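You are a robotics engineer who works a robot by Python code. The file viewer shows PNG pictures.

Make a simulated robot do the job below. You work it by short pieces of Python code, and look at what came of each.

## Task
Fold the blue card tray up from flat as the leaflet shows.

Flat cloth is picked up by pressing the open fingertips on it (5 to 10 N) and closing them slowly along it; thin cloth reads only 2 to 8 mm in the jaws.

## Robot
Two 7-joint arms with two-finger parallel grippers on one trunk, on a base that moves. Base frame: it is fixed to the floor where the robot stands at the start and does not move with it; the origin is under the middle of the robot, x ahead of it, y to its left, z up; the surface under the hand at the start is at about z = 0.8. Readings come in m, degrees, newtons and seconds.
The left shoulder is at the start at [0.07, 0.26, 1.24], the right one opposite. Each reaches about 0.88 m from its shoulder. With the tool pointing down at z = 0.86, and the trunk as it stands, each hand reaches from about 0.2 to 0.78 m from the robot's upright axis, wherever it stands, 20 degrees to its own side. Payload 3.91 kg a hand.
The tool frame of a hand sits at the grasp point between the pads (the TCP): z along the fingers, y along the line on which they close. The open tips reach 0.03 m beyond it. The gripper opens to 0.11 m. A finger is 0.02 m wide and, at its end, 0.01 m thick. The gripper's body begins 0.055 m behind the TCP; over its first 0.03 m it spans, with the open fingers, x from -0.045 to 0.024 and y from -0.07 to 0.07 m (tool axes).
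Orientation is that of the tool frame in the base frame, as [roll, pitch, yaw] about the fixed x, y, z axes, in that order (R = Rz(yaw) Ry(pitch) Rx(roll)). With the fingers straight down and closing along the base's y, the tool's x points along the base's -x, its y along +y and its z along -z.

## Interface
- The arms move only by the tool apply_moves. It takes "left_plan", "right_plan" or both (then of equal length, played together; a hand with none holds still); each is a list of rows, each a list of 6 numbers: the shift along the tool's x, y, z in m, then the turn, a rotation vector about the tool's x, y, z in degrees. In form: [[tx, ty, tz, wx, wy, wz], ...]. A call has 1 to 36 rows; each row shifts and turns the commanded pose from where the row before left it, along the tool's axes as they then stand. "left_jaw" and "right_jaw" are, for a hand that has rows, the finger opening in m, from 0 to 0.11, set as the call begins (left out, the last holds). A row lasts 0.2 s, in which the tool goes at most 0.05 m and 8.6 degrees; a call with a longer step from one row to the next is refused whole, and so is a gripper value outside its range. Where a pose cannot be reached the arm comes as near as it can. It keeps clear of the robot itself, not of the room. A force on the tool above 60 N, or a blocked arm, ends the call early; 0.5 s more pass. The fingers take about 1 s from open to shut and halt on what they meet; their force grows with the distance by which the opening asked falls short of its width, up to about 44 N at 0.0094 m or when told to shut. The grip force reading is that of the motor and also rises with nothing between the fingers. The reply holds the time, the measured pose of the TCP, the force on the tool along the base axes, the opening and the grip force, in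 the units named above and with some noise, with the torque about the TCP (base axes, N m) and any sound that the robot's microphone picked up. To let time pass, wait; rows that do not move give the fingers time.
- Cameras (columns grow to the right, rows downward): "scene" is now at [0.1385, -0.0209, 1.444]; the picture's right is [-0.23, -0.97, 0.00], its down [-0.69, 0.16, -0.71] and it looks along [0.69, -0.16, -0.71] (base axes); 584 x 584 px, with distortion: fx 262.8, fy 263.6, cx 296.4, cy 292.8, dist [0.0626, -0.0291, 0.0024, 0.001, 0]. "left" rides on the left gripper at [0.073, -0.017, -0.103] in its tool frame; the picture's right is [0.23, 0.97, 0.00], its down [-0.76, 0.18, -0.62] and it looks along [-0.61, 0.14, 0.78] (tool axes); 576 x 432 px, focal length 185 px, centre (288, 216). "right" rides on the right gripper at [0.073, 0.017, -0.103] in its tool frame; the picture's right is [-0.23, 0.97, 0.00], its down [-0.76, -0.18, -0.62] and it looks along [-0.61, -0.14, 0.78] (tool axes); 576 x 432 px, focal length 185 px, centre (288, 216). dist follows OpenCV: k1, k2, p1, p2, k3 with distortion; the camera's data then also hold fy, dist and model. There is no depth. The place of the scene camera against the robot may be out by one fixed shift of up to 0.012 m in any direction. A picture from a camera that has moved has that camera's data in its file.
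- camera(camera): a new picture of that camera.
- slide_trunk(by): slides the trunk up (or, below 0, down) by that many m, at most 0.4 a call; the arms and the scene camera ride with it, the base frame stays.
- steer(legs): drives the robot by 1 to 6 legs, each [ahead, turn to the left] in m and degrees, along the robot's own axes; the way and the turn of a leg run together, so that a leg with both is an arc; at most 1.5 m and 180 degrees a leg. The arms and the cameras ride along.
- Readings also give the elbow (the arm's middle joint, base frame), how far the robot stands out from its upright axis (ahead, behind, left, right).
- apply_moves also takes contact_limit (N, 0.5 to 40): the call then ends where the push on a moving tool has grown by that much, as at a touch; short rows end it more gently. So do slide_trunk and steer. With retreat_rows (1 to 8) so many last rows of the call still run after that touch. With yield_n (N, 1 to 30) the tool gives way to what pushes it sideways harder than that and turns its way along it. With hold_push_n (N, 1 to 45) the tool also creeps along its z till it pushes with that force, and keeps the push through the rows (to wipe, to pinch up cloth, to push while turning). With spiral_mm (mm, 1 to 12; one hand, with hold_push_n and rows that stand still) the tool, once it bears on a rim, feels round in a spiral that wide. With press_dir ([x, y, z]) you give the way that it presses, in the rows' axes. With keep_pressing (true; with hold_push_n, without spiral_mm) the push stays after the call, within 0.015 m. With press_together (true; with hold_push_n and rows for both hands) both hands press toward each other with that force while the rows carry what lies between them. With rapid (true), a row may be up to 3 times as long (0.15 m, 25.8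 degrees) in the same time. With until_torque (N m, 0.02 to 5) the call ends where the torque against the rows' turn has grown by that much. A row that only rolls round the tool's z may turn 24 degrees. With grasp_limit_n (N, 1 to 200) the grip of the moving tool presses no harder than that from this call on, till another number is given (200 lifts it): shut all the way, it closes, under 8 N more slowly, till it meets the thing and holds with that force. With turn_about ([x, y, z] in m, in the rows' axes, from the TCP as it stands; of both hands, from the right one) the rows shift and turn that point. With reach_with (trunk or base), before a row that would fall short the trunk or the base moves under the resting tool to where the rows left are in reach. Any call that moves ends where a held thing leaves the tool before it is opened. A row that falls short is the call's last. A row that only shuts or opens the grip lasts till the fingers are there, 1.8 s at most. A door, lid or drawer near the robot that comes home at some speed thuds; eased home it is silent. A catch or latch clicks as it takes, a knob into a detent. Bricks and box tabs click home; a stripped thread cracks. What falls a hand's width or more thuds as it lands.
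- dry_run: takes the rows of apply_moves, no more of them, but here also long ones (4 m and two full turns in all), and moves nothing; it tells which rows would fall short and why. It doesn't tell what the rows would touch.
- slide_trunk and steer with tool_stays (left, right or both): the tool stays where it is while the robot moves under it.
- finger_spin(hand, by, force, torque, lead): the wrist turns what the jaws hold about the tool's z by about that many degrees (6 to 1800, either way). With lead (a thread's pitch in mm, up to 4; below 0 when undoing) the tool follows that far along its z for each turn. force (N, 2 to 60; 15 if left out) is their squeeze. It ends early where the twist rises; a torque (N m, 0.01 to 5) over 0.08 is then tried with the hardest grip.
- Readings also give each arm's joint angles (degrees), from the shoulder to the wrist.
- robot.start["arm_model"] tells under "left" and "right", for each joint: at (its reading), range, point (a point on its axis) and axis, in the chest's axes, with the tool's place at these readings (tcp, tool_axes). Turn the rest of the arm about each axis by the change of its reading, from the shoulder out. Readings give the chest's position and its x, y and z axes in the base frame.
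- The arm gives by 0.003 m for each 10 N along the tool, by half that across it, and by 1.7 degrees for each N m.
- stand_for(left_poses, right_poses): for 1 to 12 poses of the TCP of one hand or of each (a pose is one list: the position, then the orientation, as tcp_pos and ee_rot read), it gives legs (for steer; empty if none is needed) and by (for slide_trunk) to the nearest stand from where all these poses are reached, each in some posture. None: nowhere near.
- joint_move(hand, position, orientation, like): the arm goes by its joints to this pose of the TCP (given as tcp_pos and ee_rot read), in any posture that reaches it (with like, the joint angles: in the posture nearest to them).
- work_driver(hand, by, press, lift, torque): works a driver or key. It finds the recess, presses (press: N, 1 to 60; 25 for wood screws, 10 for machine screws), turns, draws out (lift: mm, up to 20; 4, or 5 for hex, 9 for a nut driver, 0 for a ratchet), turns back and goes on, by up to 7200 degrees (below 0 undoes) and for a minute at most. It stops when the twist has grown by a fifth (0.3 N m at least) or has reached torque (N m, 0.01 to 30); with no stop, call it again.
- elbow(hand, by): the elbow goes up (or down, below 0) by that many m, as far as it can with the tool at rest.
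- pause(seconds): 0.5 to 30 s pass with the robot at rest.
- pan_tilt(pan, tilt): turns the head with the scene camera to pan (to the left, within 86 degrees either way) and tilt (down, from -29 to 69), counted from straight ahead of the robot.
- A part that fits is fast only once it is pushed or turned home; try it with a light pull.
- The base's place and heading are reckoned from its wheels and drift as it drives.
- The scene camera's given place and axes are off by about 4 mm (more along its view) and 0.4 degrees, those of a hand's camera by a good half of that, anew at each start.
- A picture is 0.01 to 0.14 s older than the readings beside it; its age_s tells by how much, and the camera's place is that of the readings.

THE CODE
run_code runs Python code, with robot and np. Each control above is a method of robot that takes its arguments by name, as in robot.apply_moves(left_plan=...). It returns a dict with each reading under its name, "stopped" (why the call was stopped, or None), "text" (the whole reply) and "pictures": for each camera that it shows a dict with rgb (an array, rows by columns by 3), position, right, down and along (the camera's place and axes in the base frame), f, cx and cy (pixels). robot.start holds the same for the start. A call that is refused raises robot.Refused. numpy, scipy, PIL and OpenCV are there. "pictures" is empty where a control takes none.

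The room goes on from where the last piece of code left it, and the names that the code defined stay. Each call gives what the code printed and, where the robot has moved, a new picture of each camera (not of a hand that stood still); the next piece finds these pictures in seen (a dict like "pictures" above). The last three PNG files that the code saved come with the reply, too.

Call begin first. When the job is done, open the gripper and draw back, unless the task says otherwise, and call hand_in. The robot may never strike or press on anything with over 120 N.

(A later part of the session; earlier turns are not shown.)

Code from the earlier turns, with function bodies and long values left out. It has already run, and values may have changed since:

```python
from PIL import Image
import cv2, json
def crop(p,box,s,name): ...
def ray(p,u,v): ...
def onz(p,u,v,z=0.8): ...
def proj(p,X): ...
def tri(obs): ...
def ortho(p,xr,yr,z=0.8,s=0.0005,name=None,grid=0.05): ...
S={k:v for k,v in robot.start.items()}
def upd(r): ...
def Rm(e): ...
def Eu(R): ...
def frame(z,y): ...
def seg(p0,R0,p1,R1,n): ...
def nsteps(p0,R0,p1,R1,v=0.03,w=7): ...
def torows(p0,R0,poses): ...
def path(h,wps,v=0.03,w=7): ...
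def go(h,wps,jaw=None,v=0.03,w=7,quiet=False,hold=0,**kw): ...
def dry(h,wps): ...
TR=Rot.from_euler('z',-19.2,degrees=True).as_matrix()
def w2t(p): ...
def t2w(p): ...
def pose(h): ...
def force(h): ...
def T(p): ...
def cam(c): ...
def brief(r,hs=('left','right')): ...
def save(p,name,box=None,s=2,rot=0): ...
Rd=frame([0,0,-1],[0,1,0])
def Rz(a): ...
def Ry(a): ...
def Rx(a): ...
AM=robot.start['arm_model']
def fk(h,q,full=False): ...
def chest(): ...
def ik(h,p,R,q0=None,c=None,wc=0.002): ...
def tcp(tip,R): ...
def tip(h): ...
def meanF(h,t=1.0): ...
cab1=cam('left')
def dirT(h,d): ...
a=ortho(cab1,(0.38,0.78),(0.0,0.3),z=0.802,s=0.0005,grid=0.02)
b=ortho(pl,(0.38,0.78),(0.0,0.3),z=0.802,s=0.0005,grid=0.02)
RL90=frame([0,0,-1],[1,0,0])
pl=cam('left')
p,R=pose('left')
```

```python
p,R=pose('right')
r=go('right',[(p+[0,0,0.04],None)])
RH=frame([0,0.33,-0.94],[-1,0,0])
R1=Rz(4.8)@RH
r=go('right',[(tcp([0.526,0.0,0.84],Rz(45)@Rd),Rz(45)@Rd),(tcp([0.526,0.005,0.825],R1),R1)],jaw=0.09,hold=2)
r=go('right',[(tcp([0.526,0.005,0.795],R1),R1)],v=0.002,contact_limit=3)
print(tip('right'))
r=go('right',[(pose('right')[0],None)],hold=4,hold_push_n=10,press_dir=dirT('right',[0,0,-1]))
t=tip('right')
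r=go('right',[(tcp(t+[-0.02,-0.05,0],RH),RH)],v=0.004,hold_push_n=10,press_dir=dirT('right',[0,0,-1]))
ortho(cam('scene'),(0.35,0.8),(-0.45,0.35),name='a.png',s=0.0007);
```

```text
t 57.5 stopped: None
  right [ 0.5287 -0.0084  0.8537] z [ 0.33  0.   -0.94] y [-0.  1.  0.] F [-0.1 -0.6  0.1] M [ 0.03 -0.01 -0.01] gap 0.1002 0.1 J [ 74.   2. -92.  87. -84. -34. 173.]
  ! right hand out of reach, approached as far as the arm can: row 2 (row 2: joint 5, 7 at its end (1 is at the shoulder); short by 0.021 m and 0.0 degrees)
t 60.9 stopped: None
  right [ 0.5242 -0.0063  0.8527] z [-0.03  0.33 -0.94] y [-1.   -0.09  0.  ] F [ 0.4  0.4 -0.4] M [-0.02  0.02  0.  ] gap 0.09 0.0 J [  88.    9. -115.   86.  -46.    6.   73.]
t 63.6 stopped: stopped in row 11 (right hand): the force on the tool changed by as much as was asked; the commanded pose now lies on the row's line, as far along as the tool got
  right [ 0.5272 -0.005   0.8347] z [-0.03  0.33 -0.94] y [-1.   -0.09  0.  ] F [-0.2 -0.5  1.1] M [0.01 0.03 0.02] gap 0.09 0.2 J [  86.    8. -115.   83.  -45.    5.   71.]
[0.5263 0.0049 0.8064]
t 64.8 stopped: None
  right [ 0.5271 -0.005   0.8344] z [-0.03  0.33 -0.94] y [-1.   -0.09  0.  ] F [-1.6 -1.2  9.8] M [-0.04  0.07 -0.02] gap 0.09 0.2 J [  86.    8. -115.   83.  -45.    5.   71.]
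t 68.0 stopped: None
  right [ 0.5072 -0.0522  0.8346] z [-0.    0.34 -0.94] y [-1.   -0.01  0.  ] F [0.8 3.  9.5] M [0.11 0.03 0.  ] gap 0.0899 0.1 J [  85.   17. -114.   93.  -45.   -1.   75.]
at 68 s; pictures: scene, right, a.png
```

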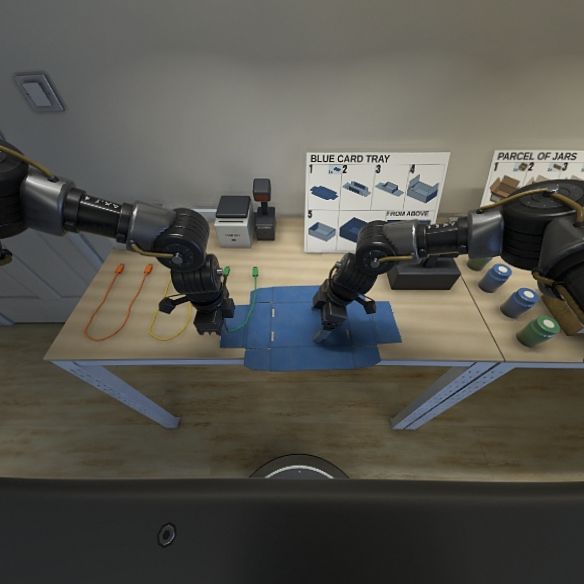

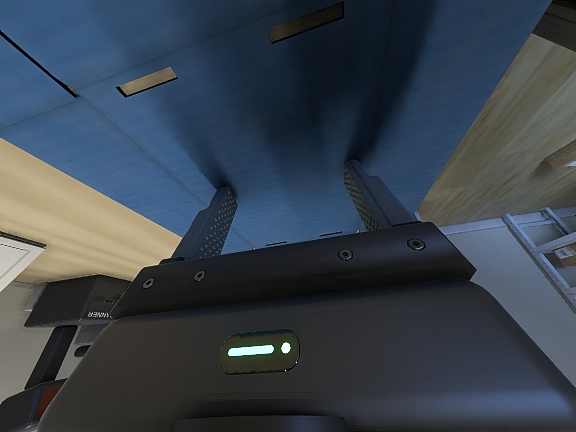

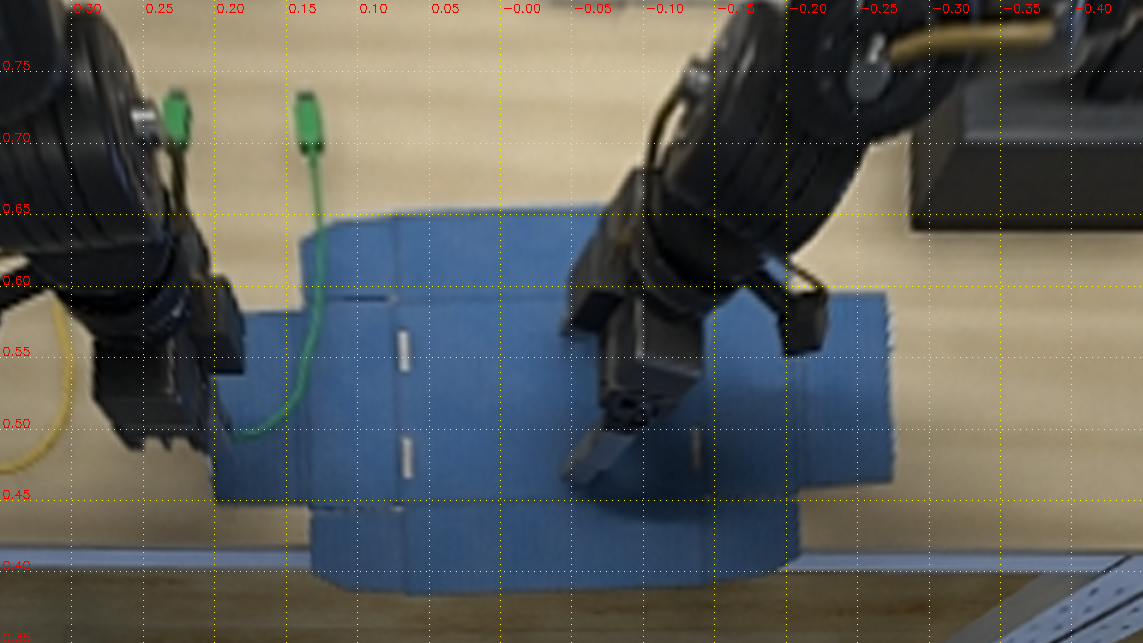

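```python
t=tip('right')
R2=Rz(-1.5)@RH
r=go('right',[(tcp(t+[-0.035,-0.04,0],R2),R2),(tcp(t+[-0.035,-0.125,0],R2),R2)],v=0.004,hold_push_n=12,press_dir=dirT('right',[0,0,-1]))
ortho(cam('scene'),(0.3,0.8),(-0.45,0.35),name='a.png',s=0.0007);
```

```text
t 75.6 stopped: None
  right [ 0.4701 -0.1759  0.8346] z [ 0.01  0.33 -0.94] y [-1.    0.03 -0.  ] F [-0.3  4.7 10.9] M [ 0.09  0.11 -0.04] gap 0.09 0.0 J [  85.   36. -116.  107.  -45.   -5.   68.]
at 76 s; pictures: scene, right, a.png
```

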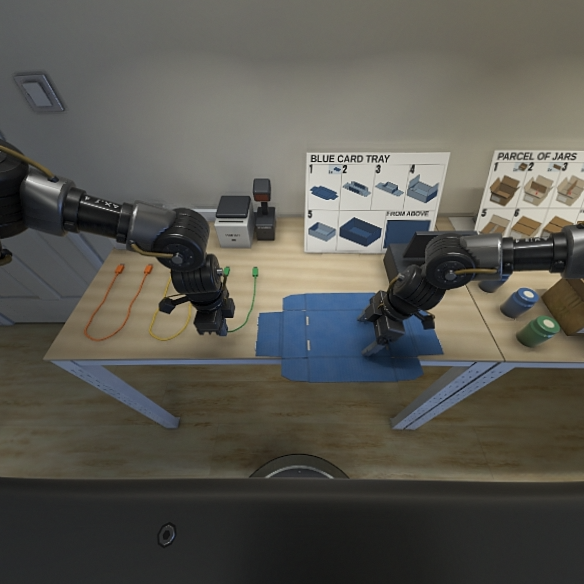

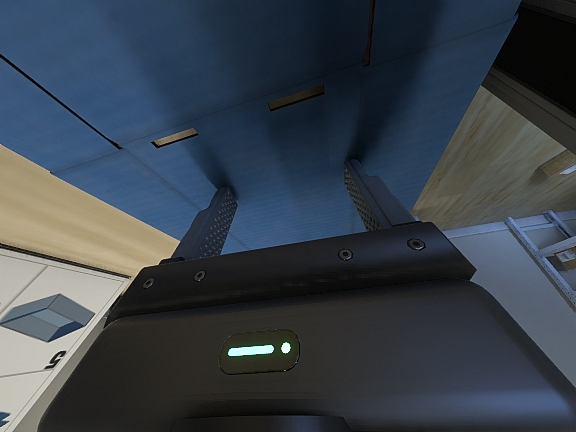

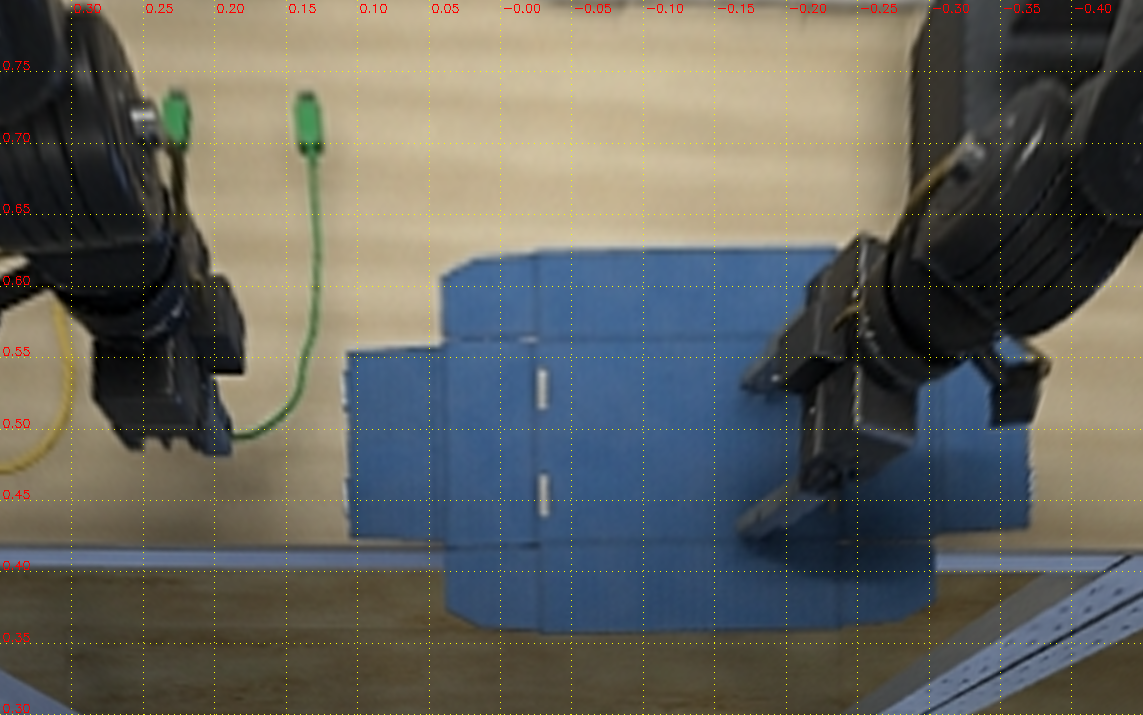

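```python
r=go('left',[([0.458,0.195,0.84],RL90)],v=0.008)
r=go('left',[([0.458,0.195,0.825],RL90)],v=0.0015,contact_limit=2)
p,R=pose('left')
r=go('left',[(p+[0,0,0.001],None)],jaw=0.02,hold=4)
r=go('left',[(p+[0,0,0.05],None),([0.50,0.15,0.96],None)],grasp_limit_n=200)
p,R=pose('right')
r=go('right',[(p+[0,0,0.10],None)])
ortho(cam('scene'),(0.3,0.8),(-0.45,0.35),name='a.png',s=0.0007);
ortho(cam('left'),(0.3,0.8),(-0.45,0.35),z=0.802,name='b.png',s=0.0007);
```

```text
t 77.7 stopped: None
  left [0.4584 0.1954 0.8403] z [ 0. -0. -1.] y [ 1.  0. -0.] F [ 0.4  0.  -0.2] M [-0.04  0.04  0.01] gap 0.0031 15.6 J [  93.   24. -124.  109.  -58.   -8.   83.]
t 80.1 stopped: stopped in row 9 (left hand): the force on the tool changed by as much as was asked; the commanded pose now lies on the row's line, as far along as the tool got
  left [0.4588 0.1947 0.8305] z [-0. -0. -1.] y [ 1.  0. -0.] F [ 0.  -0.9  0.2] M [ 0.    0.   -0.02] gap 0.0031 15.7 J [  92.   24. -124.  108.  -58.   -8.   82.]
t 82.3 stopped: None
  left [0.4587 0.1952 0.8317] z [-0. -0. -1.] y [ 1.  0. -0.] F [ 0.2  0.7 -0.2] M [ 0.02 -0.    0.  ] gap 0.0204 0.0 J [  92.   24. -124.  108.  -58.   -8.   82.]
t 84.2 stopped: None
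  left [0.4987 0.1508 0.9601] z [-0. -0. -1.] y [ 1.  0. -0.] F [ 0.3 -0.1  0.3] M [-0.01 -0.03 -0.03] gap 0.0204 0.0 J [ 105.   19. -117.  106.  -65.    7.   86.]
t 85.6 stopped: None
  right [ 0.4711 -0.1762  0.9353] z [ 0.01  0.33 -0.94] y [-1.    0.03 -0.  ] F [ 0.  -0.3 -0.3] M [ 0.04 -0.04  0.01] gap 0.09 0.1 J [  96.   38. -112.  115.  -53.    1.   77.]
at 86 s; pictures: scene, right, left, a.png, b.png
```

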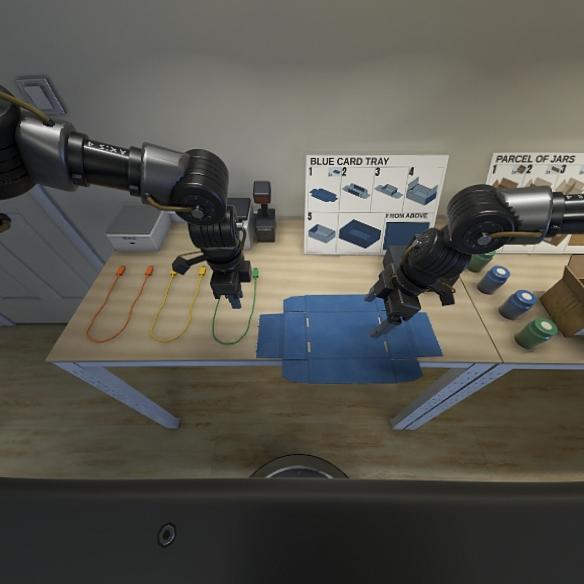

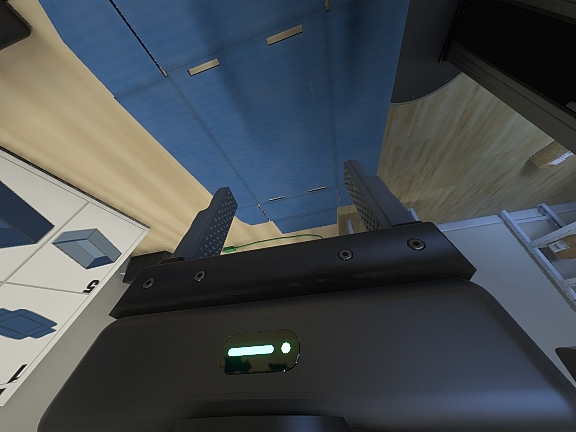

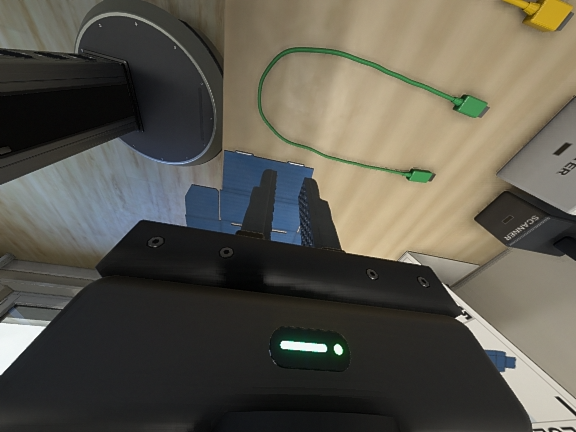

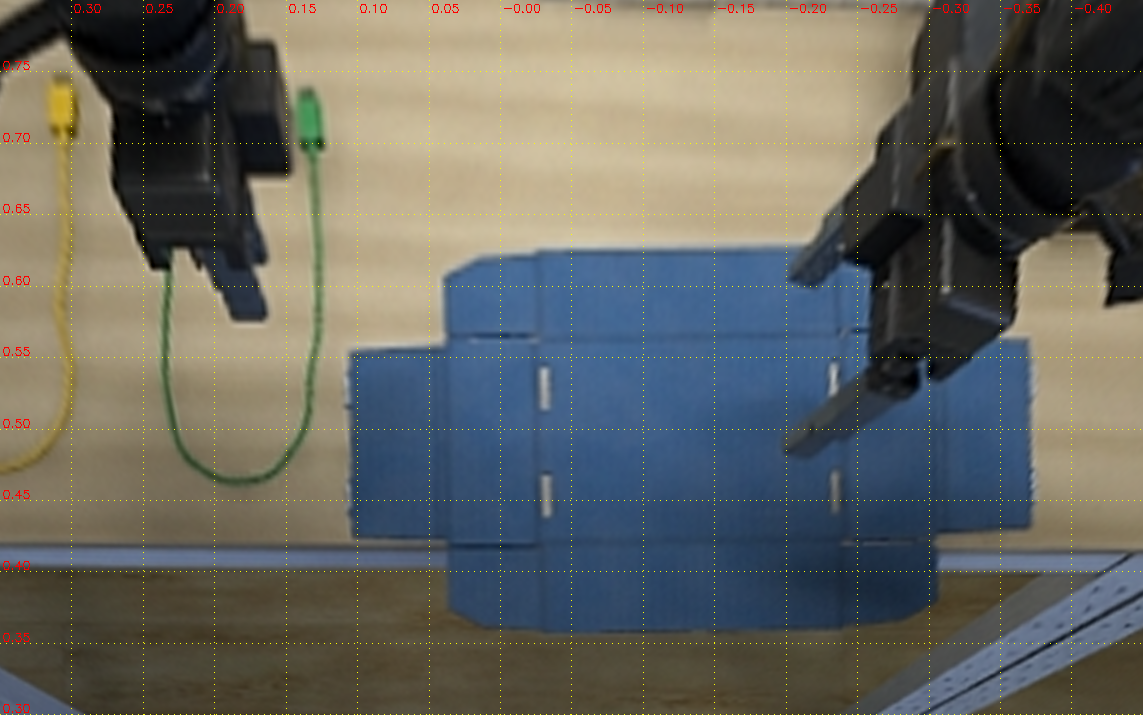

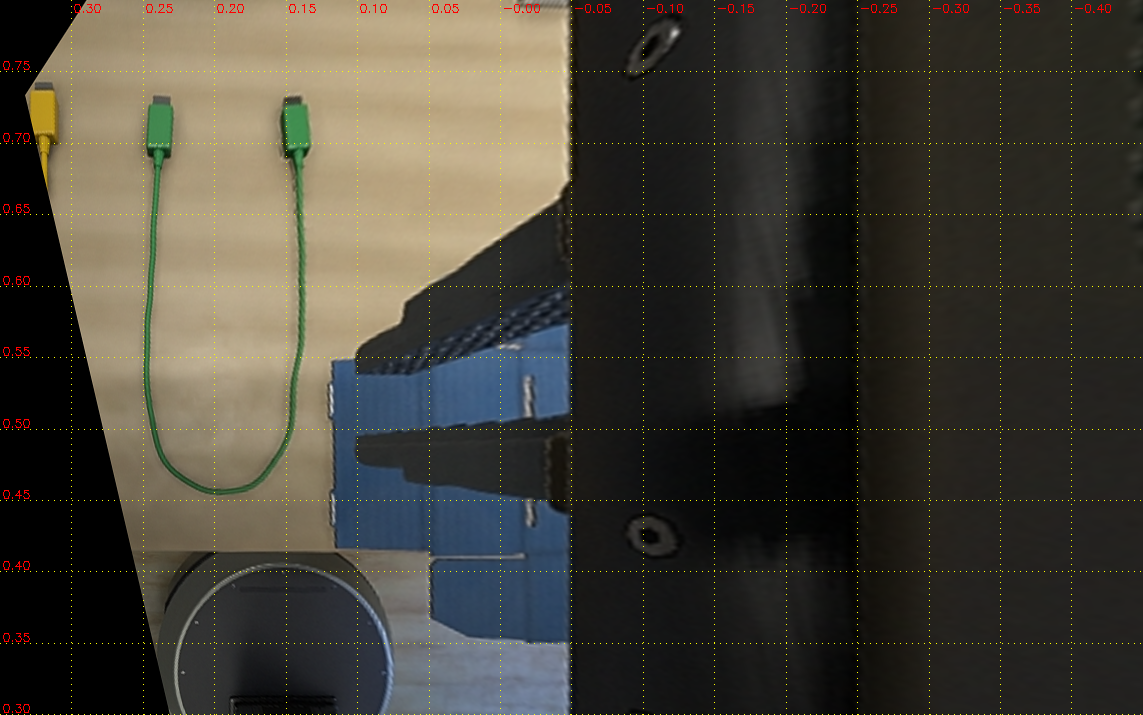

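```python
RR90=frame([0,0,-1],[-1,0,0])
r=go('right',[([0.47,-0.18,1.03],RR90)])
r=go('left',[([0.47,0.18,1.03],RL90)])
r=upd(robot.steer(legs=[[0,30],[-0.245,0],[0,-29.8],[0.14,0]]))
print(S['robot x, y, heading'],w2t([*S['robot x, y, heading'][:2],0]),chest())
brief(r)
ortho(cam('scene'),(0.3,0.8),(-0.45,0.35),name='a.png',s=0.0007);
```

```text
t 86.9 stopped: None
  right [ 0.4696 -0.1798  1.0313] z [ 0.  0. -1.] y [-1. -0. -0.] F [-0.   0.3 -0.1] M [ 0.01 -0.04 -0.01] gap 0.09 0.1 J [ 112.   26. -112.  117.  -71.   13.   89.]
t 88.1 stopped: None
  left [0.4693 0.1792 1.0289] z [ 0.  0. -1.] y [1. 0. 0.] F [-0.2  0.7 -1.1] M [-0.02 -0.01  0.01] gap 0.0204 0.1 J [ 114.   25. -114.  117.  -68.   13.   90.]
[0.0672, -0.0267, -17.8] [-0.0734 -0.1222  0.    ] (array([-0.0738, -0.1222,  1.2402]), array([[ 0.9996, -0.0274,  0.0018],
       [ 0.0274,  0.9996,  0.0001],
       [-0.0018, -0.0001,  1.    ]]))
t 94.2 stopped: None
  left [0.3885 0.0681 1.027 ] z [-0. -0. -1.] y [ 1.    0.02 -0.  ] F [-0.5 -0.1  0.2] M [-0.05  0.02 -0.01] gap 0.0204 0.1 J [ 114.   25. -114.  117.  -68.   13.   90.]
  right [ 0.3994 -0.2903  1.0292] z [-0. -0. -1.] y [-1.   -0.03  0.  ] F [0.2 0.2 0.1] M [ 0.01 -0.01  0.02] gap 0.09 0.0 J [ 112.   26. -111.  116.  -71.   13.   89.]
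at 94 s; pictures: scene, right, left, a.png
```

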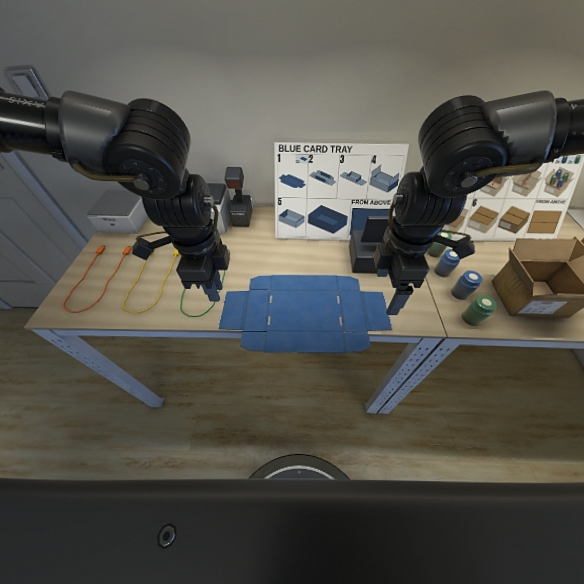

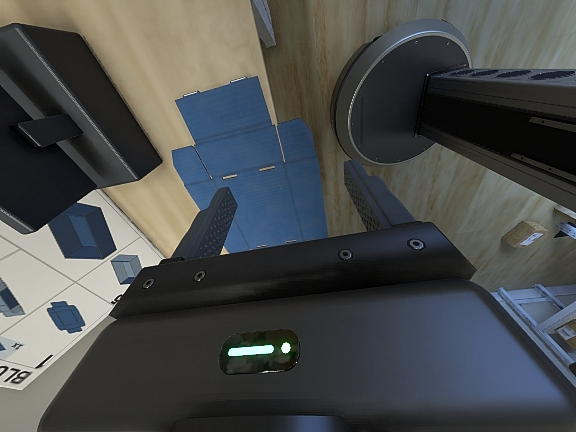

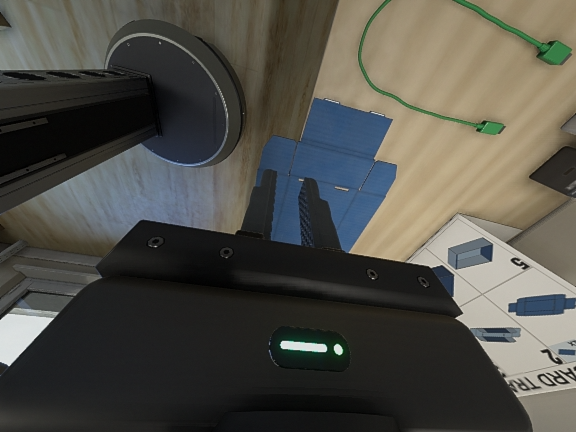

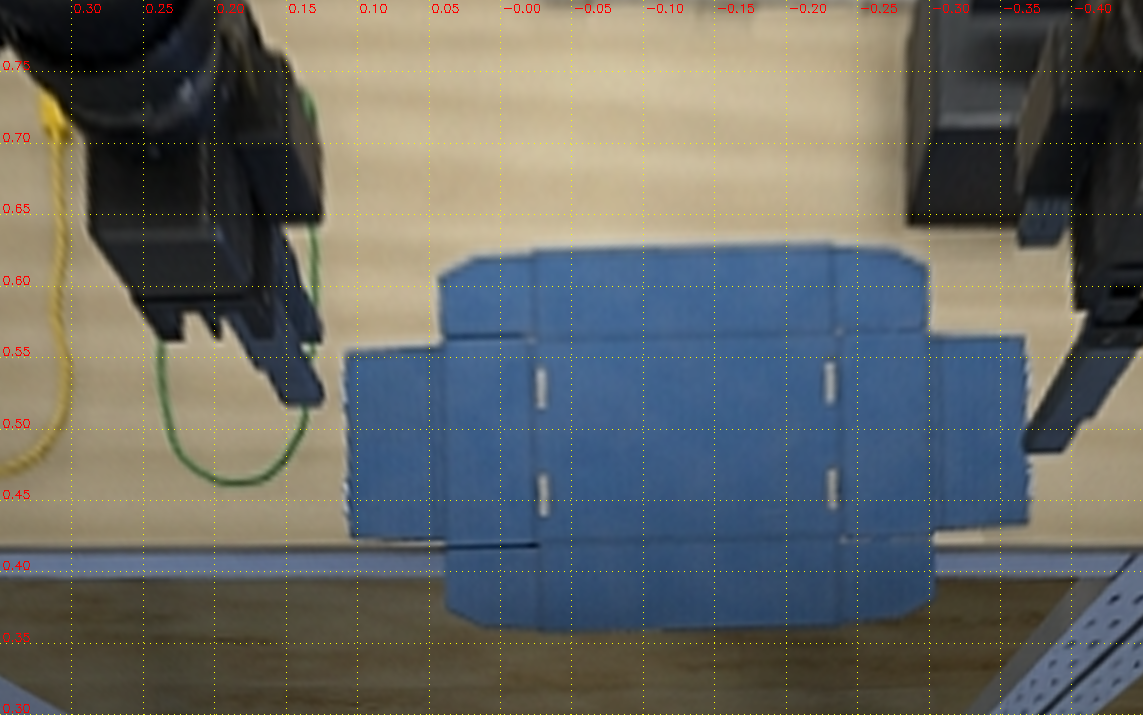

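```python
HW,HL,HS,HE,ST,HI,EL=0.073,0.1075,0.062,0.065,0.0065,0.061,0.066
Z0=0.8015
B=dict(x=0.486,y=-0.123,th=1.0,near=0,far=0,nl=0,nr=0,fl=0,fr=0,L=0,R=0,Ls=0,Li=0,Rs=0,Ri=0)
def b2t(P,B_=None):
    b=B_ or B
    return np.array(P,float)@Rz(b['th']).T+np.array([b['x'],b['y'],Z0])
def t2b(P): return (np.array(P,float)-np.array([B['x'],B['y'],Z0]))@Rz(B['th'])
def panels(b):
    out={}
    out['base']=np.array([[-HW,-HL,0],[HW,-HL,0],[HW,HL,0],[-HW,HL,0]])
    for sx in(-1,1):
        for sy in(-1,1):
            out['slot%d%d'%(sx,sy)]=np.array([[sx*.0378+a,sy*.103+c,0] for a,c in((-.015,-.0023),(.015,-.0023),(.015,.0023),(-.015,.0023))])
    ey=np.array([0,1.,0]);ex=np.array([1.,0,0]);ez=np.array([0,0,1.])
    for n,sx in(('near',-1),('far',1)):
        a=np.radians(b[n]);u=sx*ex*np.cos(a)+ez*np.sin(a);nn=-sx*ex*np.sin(a)+ez*np.cos(a);o=sx*HW*ex
        out[n]=np.array([o-HL*ey,o+HL*ey,o+HL*ey+HS*u,o-HL*ey+HS*u])
        for m,sy in(('l',1),('r',-1)):
            e=np.radians(b[n[0]+m]);w=sy*ey*np.cos(e)+nn*np.sin(e);oo=o+sy*HL*ey
            out[n[0]+m]=np.array([oo+w*s+u*t for s,t in((0,.002),(EL-.004,.002),(EL,.007),(EL,.044),(EL-.025,.0565),(0,.060))])
    for n,sy in(('L',1),('R',-1)):
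        o=sy*HL*ey;a=0
        for k,ln,w0,w1 in((n,HE,HW,HW),(n+'s',ST,.069,.069),(n+'i',HI,.069,.066)):
            a+=np.radians(b[k]);u=sy*ey*np.cos(a)+ez*np.sin(a)
            out[k]=np.array([o-w0*ex,o+w0*ex,o+w1*ex+ln*u,o-w1*ex+ln*u]);o=o+ln*u
    return {k:b2t(v,b) for k,v in out.items()}
SCOFF=np.array([-0.007,0.010,0])
def cam(c):
    r=robot.camera(camera=c);q=T(r['pictures'][c])
    if c=='scene':q['position']=q['position']+SCOFF
    return q
def overlay(p,b=None,s=3,box=None,name=None,rot=0,wire=True,margin=25):
    b=b or B;pn=panels(b)
    if box is None:
        uv=proj(p,np.vstack(list(pn.values())));H,W=p['rgb'].shape[:2]
        box=(int(max(0,uv[:,0].min()-margin)),int(max(0,uv[:,1].min()-margin)),int(min(W,uv[:,0].max()+margin)),int(min(H,uv[:,1].max()+margin)))
    im=p['rgb'][box[1]:box[3],box[0]:box[2]]
    if s is None: s=min(1300/im.shape[1],900/im.shape[0])
    im=cv2.resize(im,None,fx=s,fy=s,interpolation=cv2.INTER_CUBIC)
    im=(255*(im/255.)**0.8).astype(np.uint8)
    if wire:
      for k,v in pn.items():
        for i in range(len(v)):
            a,c=v[i],v[(i+1)%len(v)];n=max(2,int(np.linalg.norm(a-c)/0.004))
            pts=np.linspace(a,c,n);ok=(pts-p['position'])@p['along']>0.02
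            if not ok.any():continue
            for u in (proj(p,pts[ok])+0.5-box[:2])*s-0.5:
                if abs(u).max()<1e4:cv2.circle(im,(int(round(u[0])),int(round(u[1]))),1,(255,60,60) if k in('near','far','Li','Ri') else (255,255,0),-1)
    im=Image.fromarray(im)
    if rot:im=im.rotate(rot,expand=True)
    if name:im.save(name)
    return im
def go2(wl,wr,jl=None,jr=None,v=0.03,w=7,hold=0,quiet=False,**kw):
    a=path('left',wl,v,w);b=path('right',wr,v,w);n=max(len(a),len(b))
    a=a+[a[-1]]*(n-len(a)+hold);b=b+[b[-1]]*(n-len(b)+hold)
    ra=torows(*pose('left'),a);rb=torows(*pose('right'),b)
    while ra:
        k=dict(left_plan=ra[:36],right_plan=rb[:36]);ra=ra[36:];rb=rb[36:]
        if jl is not None:k['left_jaw']=jl
        if jr is not None:k['right_jaw']=jr
        r=upd(robot.apply_moves(**k,**kw))
        if r['stopped']:break
    if not quiet:brief(r)
    return r
r=go2([([0.486,-0.01,0.96],RL90)],[([0.486,-0.235,0.96],RR90)],0.11,0.11,hold=2)
pl=cam('left');pr=cam('right');ps=cam('scene')
overlay(pl,name='a.png',s=None);overlay(pr,name='b.png',s=None);overlay(ps,name='c.png',s=None);
```

```text
t 95.9 stopped: None
  left [ 0.4825 -0.0097  0.9617] z [ 0.  0. -1.] y [1. 0. 0.] F [ 0.1 -0.2  0.2] M [ 0.04 -0.02  0.01] gap 0.1099 0.1 J [ 103.    8. -117.   86.  -66.   15.   76.]
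  right [ 0.4841 -0.2362  0.9605] z [ 0.01 -0.   -1.  ] y [-1.   -0.   -0.01] F [-0.7 -1.4  0.9] M [-0.01 -0.   -0.02] gap 0.11 0.1 J [ 102.   13. -115.   89.  -68.   12.   77.]
at 96 s; pictures: scene, right, left, a.png, b.png, c.png
```

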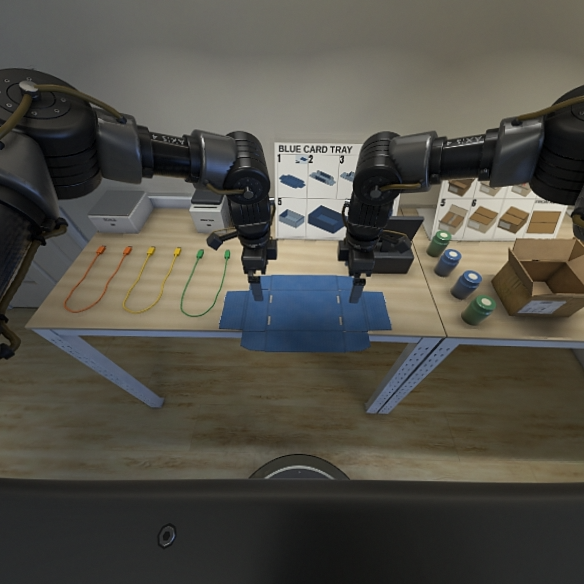

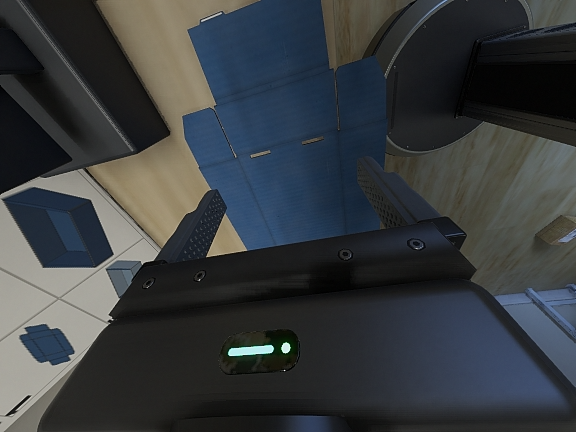

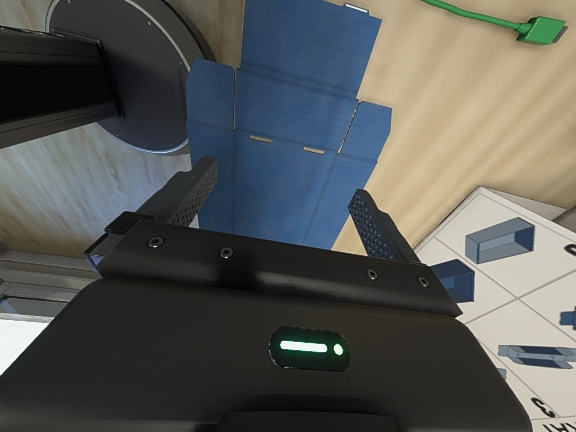

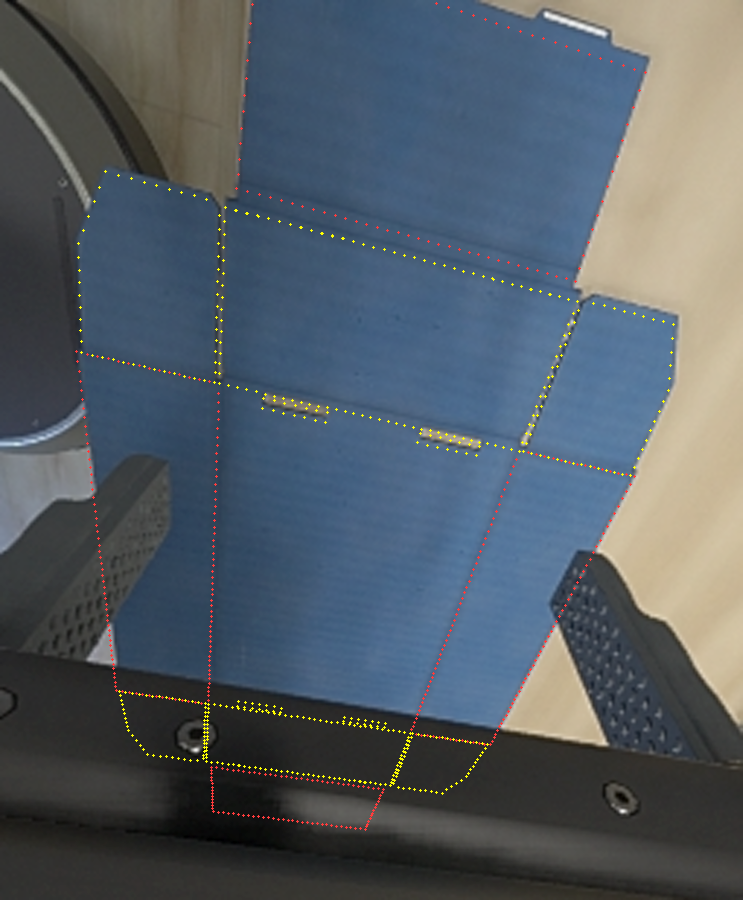

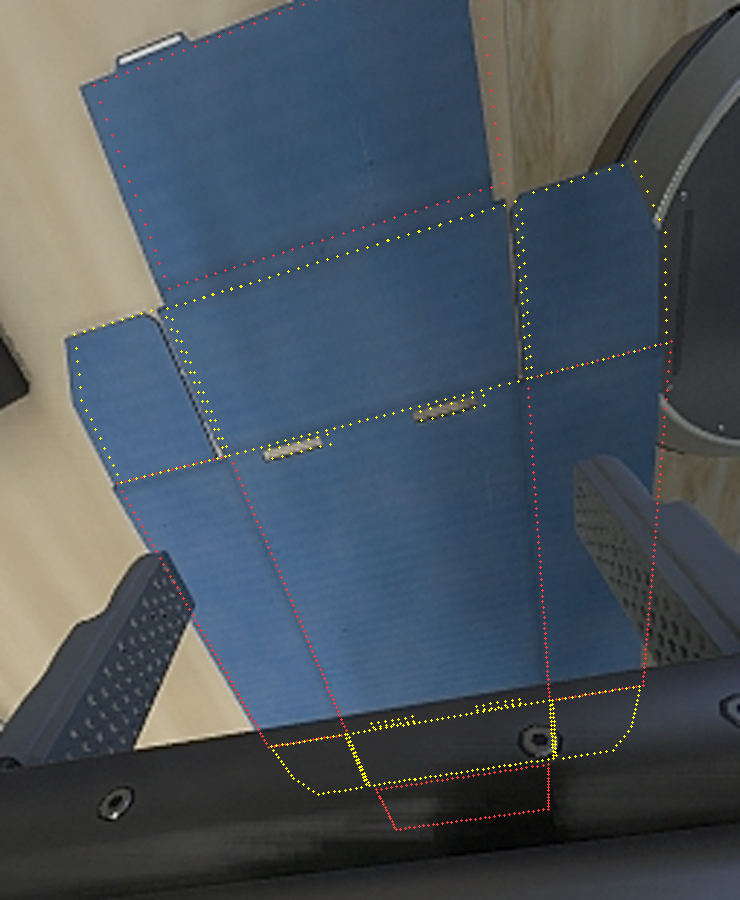

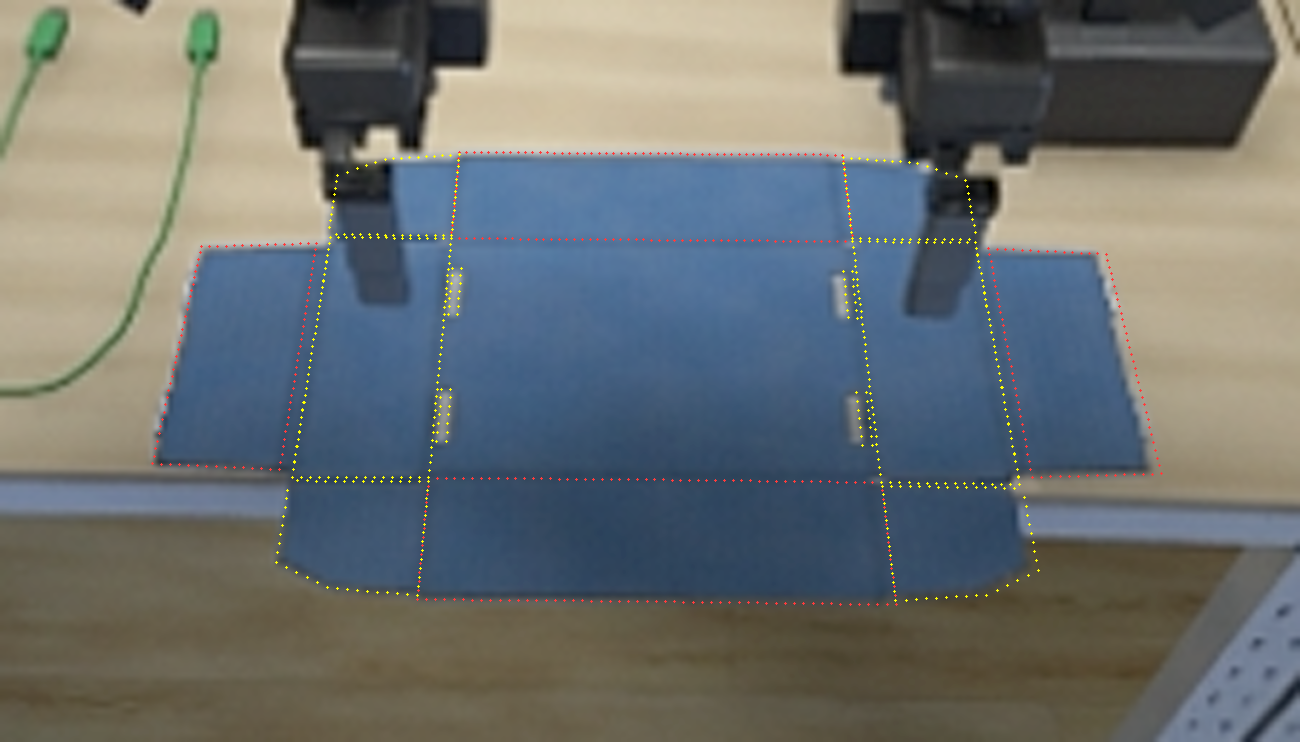

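```python
B.update(x=0.4875,y=-0.121,th=1.5)
SCOFF=np.array([-0.008,0.007,0.004])
def bR(z,y): return Rz(B['th'])@frame(z,y)
def bp(X,Y,z): return b2t([X,Y,0])*[1,1,0]+[0,0,0.8005+z]
RHo=bR([0,0.33,-0.94],[-1,0,0])
RF=bR([0.707,0,-0.707],[0,-1,0])
r=go('left',[([0.42,0.03,0.97],Rz(-45)@RL90),(tcp(bp(-0.17,0.05,0.10),RF),RF)],jaw=0.0)
r=go('right',[(tcp(bp(0.02,-0.07,0.025),RHo),RHo)],jaw=0.04,hold=2)
r=go('right',[(tcp(bp(0.02,-0.07,-0.003),RHo),RHo)],v=0.002,contact_limit=3)
def press(h,n=10):
    return go(h,[(pose(h)[0],None)],hold=5,hold_push_n=n,press_dir=dirT(h,[0,0,-1]),keep_pressing=True)
r=press('right',12)
def nearE(th,Y=0.05,rho=0.047):
    a=np.radians(th);zt=np.array([.707,-.707]);xt=np.array([.707,.707])
    if th<45: E=0.062*np.array([-np.cos(a),np.sin(a)])+zt*(0.062-rho)
    else: E=rho*np.array([-np.cos(a),np.sin(a)])
    E=E-0.001*np.array([np.sin(a),np.cos(a)])
    t=E-0.01*xt
    return (tcp(bp(-HW+t[0],Y,t[1]+0.001),RF),RF)
dry('left',[(tcp(bp(-0.17,0.05,-0.03),RF),RF)]+[nearE(t) for t in(-12,0,30,60,90,110,135)])
```

```text
t 99.4 stopped: None
  left [ 0.32   -0.0567  0.9296] z [ 0.6   0.05 -0.8 ] y [ 0.14 -0.99  0.04] F [0.5 0.1 1. ] M [ 0.02 -0.02  0.  ] gap 0.0 33.4 J [ 104.  -24. -130.  133.  -84.  -34.   78.]
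  ! left hand out of reach, approached as far as the arm can: row 15 (row 15: joint 2, 5 at its end (1 is at the shoulder); short by 0.012 m and 4.0 degrees)
t 101.2 stopped: None
  right [ 0.5068 -0.2008  0.8542] z [-0.01  0.34 -0.94] y [-1.   -0.02  0.  ] F [ 0.  -0.4 -0.3] M [ 0.01  0.01 -0.02] gap 0.0405 0.0 J [  86.   17. -113.   77.  -48.   11.   63.]
t 104.2 stopped: stopped in row 12 (right hand): the force on the tool changed by as much as was asked; the commanded pose now lies on the row's line, as far along as the tool got
  right [ 0.5098 -0.1994  0.8351] z [-0.01  0.34 -0.94] y [-1.   -0.02  0.  ] F [ 0.  -0.7 -0.3] M [ 0.03 -0.01 -0.01] gap 0.0405 0.2 J [  85.   16. -116.   75.  -45.   12.   63.]
t 105.6 stopped: None
  right [ 0.5098 -0.1991  0.8348] z [-0.01  0.33 -0.94] y [-1.   -0.02  0.  ] F [-1.3 -2.  14.3] M [-0.05  0.06  0.01] gap 0.0402 0.1 J [  85.   15. -116.   74.  -46.   12.   63.]
left hand would fall short: row 1, 2, 3, 4, 5 (row 1: joint 2, 5 at its end (1 is at the shoulder); short by 0.137 m and 10.0 degrees; another posture of the arm reaches the last pose; with reach_with the robot looks for a place from which the rows are in reach)
at 106 s; pictures: scene, right, left
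```

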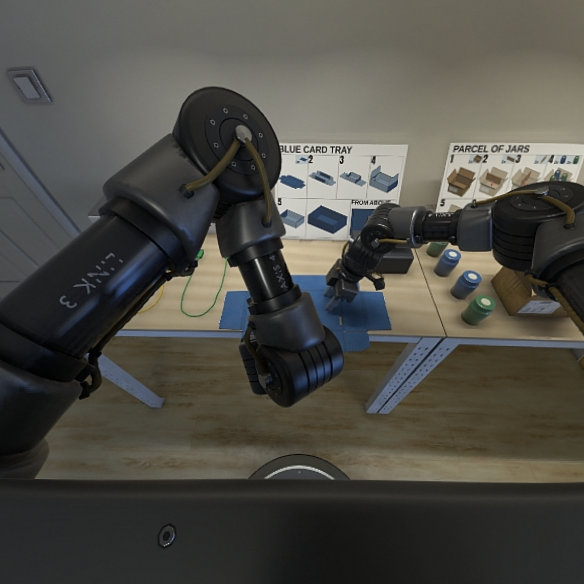

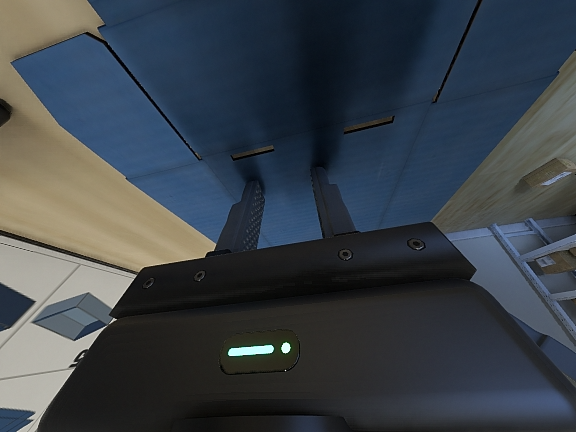

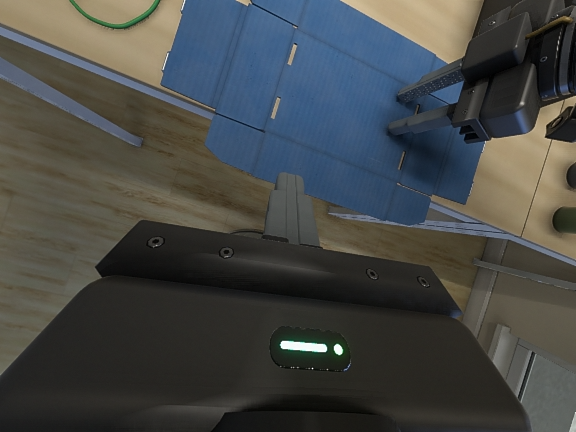

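```python
def margin(h,q):
    rg=np.array(AM[h]['range']);return np.min(np.minimum(q-rg[:,0],rg[:,1]-q))
def postures(h,p,R,n=14,c=None):
    rg=np.array(AM[h]['range']);rs=np.random.RandomState(0);out=[]
    for i in range(n):
        q0=rg[:,0]+(rg[:,1]-rg[:,0])*(0.15+0.7*rs.rand(7))
        q,e,a,el=ik(h,p,R,q0,c)
        if e<0.002 and a<1 and not any(np.abs(q-o[0]).max()<15 for o in out): out.append((q,el))
    for q,el in sorted(out,key=lambda o:-margin(h,o[0])): print(q.round(),'margin',round(margin(h,q)),'elbow',el.round(2))
    return out
for t in(-12,60,135):
    print(t);postures('left',*nearE(t))
print(S['left_elbow'])
```

```text
-12
[ 42.  16. -91. 111. -35. -97. -54.] margin 18 elbow [0.23 0.22 0.96]
[ -9. -14. -43. 109.  67. -44. 142.] margin 9 elbow [-0.05  0.02  0.88]
60
[  37.   17.  -77.  118.  -24. -101.  -79.] margin 14 elbow [0.21 0.22 0.95]
[ -4. -23. -40. 115.  80. -46. 119.] margin 0 elbow [-0.01 -0.03  0.9 ]
135
[ 39.  16. -72. 109. -27. -92. -81.] margin 23 elbow [0.22 0.22 0.96]
[  5. -21. -37. 105.  76. -52. 128.] margin 2 elbow [ 0.04 -0.01  0.9 ]
[0.476, -0.0652, 1.3029]
at 106 s; pictures: none, as the robot has not moved
```

```python
def jm(h,p,R,like=None):
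    k=dict(hand=h,position=[float(x) for x in t2w(p)],orientation=[float(x) for x in Eu(TR@R)])
    if like is not None:k['like']=[float(x) for x in like]
    r=upd(robot.joint_move(**k));brief(r,(h,));return r
r=go('left',[(pose('left')[0]+[0,0.04,0.03],None)])
pt=tcp(bp(-0.16,0.07,0.11),RF)
q,e,a,el=ik('left',pt,RF,[42,16,-91,111,-35,-97,-54]);print(q,e,a,el)
r=jm('left',pt,RF,q)
dry('left',[(tcp(bp(-0.17,0.05,-0.03),RF),RF)]+[nearE(t) for t in(-12,0,30,60,90,110,135)])
```

```text
t 106.5 stopped: None
  left [ 0.3187 -0.0184  0.9606] z [ 0.6   0.05 -0.8 ] y [ 0.14 -0.99  0.04] F [ 1.6 -0.6  0.1] M [-0.02 -0.01  0.  ] gap 0.0 33.7 J [ 112.  -22. -133.  141.  -77.  -36.   81.]
[  -0.5442  -15.1635  -20.4092  136.7838  -79.2417 -115.      -97.4918] 0.00043467352865111676 0.29110693240368196 [0.0134 0.0296 0.878 ]
Traceback (most recent call last):
  File "code25", line 9, in <module>
    r=jm('left',pt,RF,q)
  File "code25", line 5, in jm
    r=upd(robot.joint_move(**k));brief(r,(h,));return r
          ~~~~~~~~~~~~~~~~^^^^^
Refused: it found no way there; nothing moved
at 107 s; pictures: scene, left
```

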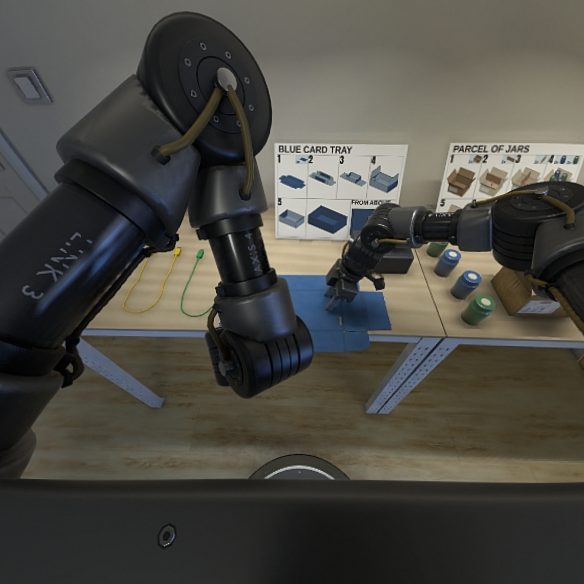

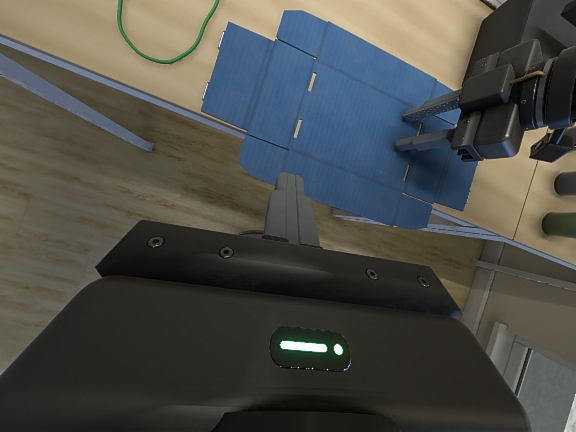

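```python
r=go('left',[([0.43,0.08,0.98],Rz(-20)@RL90)])
def tilt(az,el,camtop=True,roll=0):
    z=np.array([np.cos(np.radians(az))*np.cos(np.radians(el)),np.sin(np.radians(az))*np.cos(np.radians(el)),-np.sin(np.radians(el))])
    y=np.array([np.sin(np.radians(az)),-np.cos(np.radians(az)),0])*(1 if camtop else -1)
    return Rz(B['th'])@frame(z,y)@Rz(roll)
for az,el in((-20,45),(-40,45),(-55,45),(-40,55)):
  for roll in (0,90,180,-90):
    R=tilt(az,el,roll=roll);q=S['left_joint angles'];m=[]
    for X,z in((-0.15,0.08),(-0.15,-0.02),(-0.11,0.03),(-0.04,0.03)):
        q,e,a,elb=ik('left',tcp(bp(X,0.05,z),R),R,q);m.append(round(margin('left',q)) if e<0.002 else -1)
    print(az,el,roll,m,q.round())
```

```text
t 109.9 stopped: None
  left [0.4309 0.082  0.9799] z [ 0.  0. -1.] y [ 0.94 -0.34  0.  ] F [ 0.4  0.4 -0.2] M [-0.06  0.01  0.  ] gap 0.0 34.1 J [ 112.   22. -126.  106.  -59.   12.   60.]
-20 45 0 [-1, 0, 9, 32] [ 45.  23. -73. 112. -40. -72. -79.]
-20 45 90 [-1, 0, 9, 32] [  72.   18. -107.  112.  -44.  -65. -131.]
-20 45 180 [10, 24, 21, 31] [ 31.  21. -59. 113. -24. -75.  71.]
-20 45 -90 [-1, 0, 8, 32] [ 37.  23. -66. 112. -34. -74.  -3.]
-40 45 0 [9, 23, 22, 33] [ 48.  30. -75. 111. -35. -50. -96.]
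-40 45 90 [-1, 24, 16, 24] [ 18.  11. -25. 109. -60. -61. 146.]
-40 45 180 [9, 23, 22, 33] [ 41.  29. -65. 111. -40. -52.  79.]
-40 45 -90 [9, 23, 22, 33] [ 43.  29. -68. 111. -39. -51.  -9.]
-55 45 0 [12, 26, 25, 37] [  52.   33.  -77.  107.  -36.  -33. -105.]
-55 45 90 [-1, 27, 13, 19] [ 33.  25. -44. 106. -57. -39. 153.]
-55 45 180 [12, 26, 25, 37] [ 47.  32. -70. 107. -41. -34.  72.]
-55 45 -90 [12, 26, 25, 37] [ 48.  32. -71. 107. -40. -34. -17.]
-40 55 0 [11, 25, 24, 33] [ 66.  25. -90. 108. -51. -43. -69.]
-40 55 90 [-1, 0, -1, -1] [ 29.   9. -29. 104. -84. -63. 172.]
-40 55 180 [11, 25, 24, 31] [ 63.  25. -86. 108. -53. -44. 110.]
-40 55 -90 [11, 25, 24, 33] [ 65.  25. -90. 108. -51. -43.  21.]
at 110 s; pictures: scene, left
```

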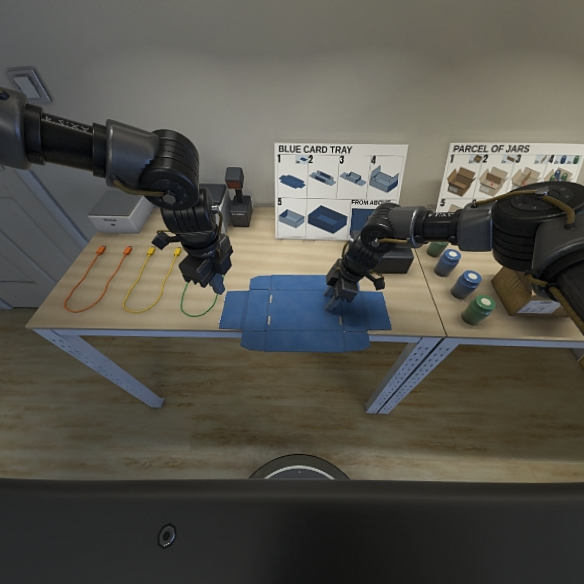

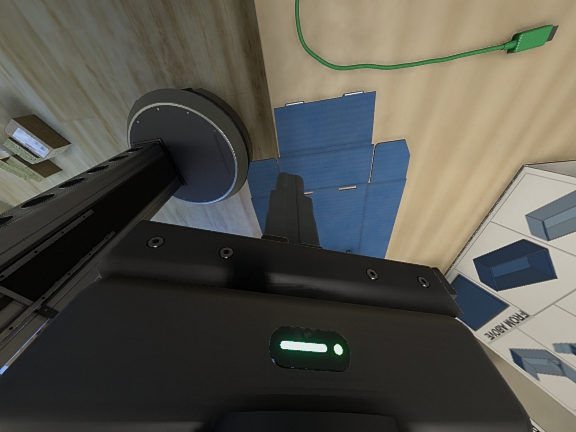

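```python
RF=tilt(-40,42)
def nearE(th,Y=0.045,rho=0.046):
    a=np.radians(th);Rb=Rz(-B['th'])@RF;zt=Rb[[0,2],2];zt=zt/np.linalg.norm(zt)
    if th<45: E=0.062*np.array([-np.cos(a),np.sin(a)])+zt*(0.062-rho)
    else: E=rho*np.array([-np.cos(a),np.sin(a)])
    E=E-0.001*np.array([np.sin(a),np.cos(a)])
    corner=bp(-HW+E[0],Y,E[1]+0.001)
    return (tcp(corner-0.01*RF[:,0]+0.01*RF[:,1],RF),RF)
print(RF)
r=go('left',[([0.40,0.02,0.96],tilt(-40,80)),(tcp(bp(-0.15,0.06,0.08),RF),RF)])
dry('left',[(tcp(bp(-0.175,0.05,0.02),RF),RF),(tcp(bp(-0.175,0.05,-0.03),RF),RF)]+[nearE(t) for t in(-12,0,30,60,90,110,135)])
```

```text
[[ 0.5237 -0.6225  0.5816]
 [-0.4165 -0.7826 -0.4626]
 [ 0.7431 -0.     -0.6691]]
t 115.1 stopped: None
  left [ 0.3183 -0.0533  0.9014] z [ 0.58 -0.46 -0.67] y [-0.62 -0.79 -0.  ] F [-0.1 -0.8 -0.3] M [ 0.02 -0.    0.  ] gap 0.0 33.5 J [  67.   32. -110.  135.  -17.  -69.  -81.]
every row is in reach
at 115 s; pictures: scene, left
```

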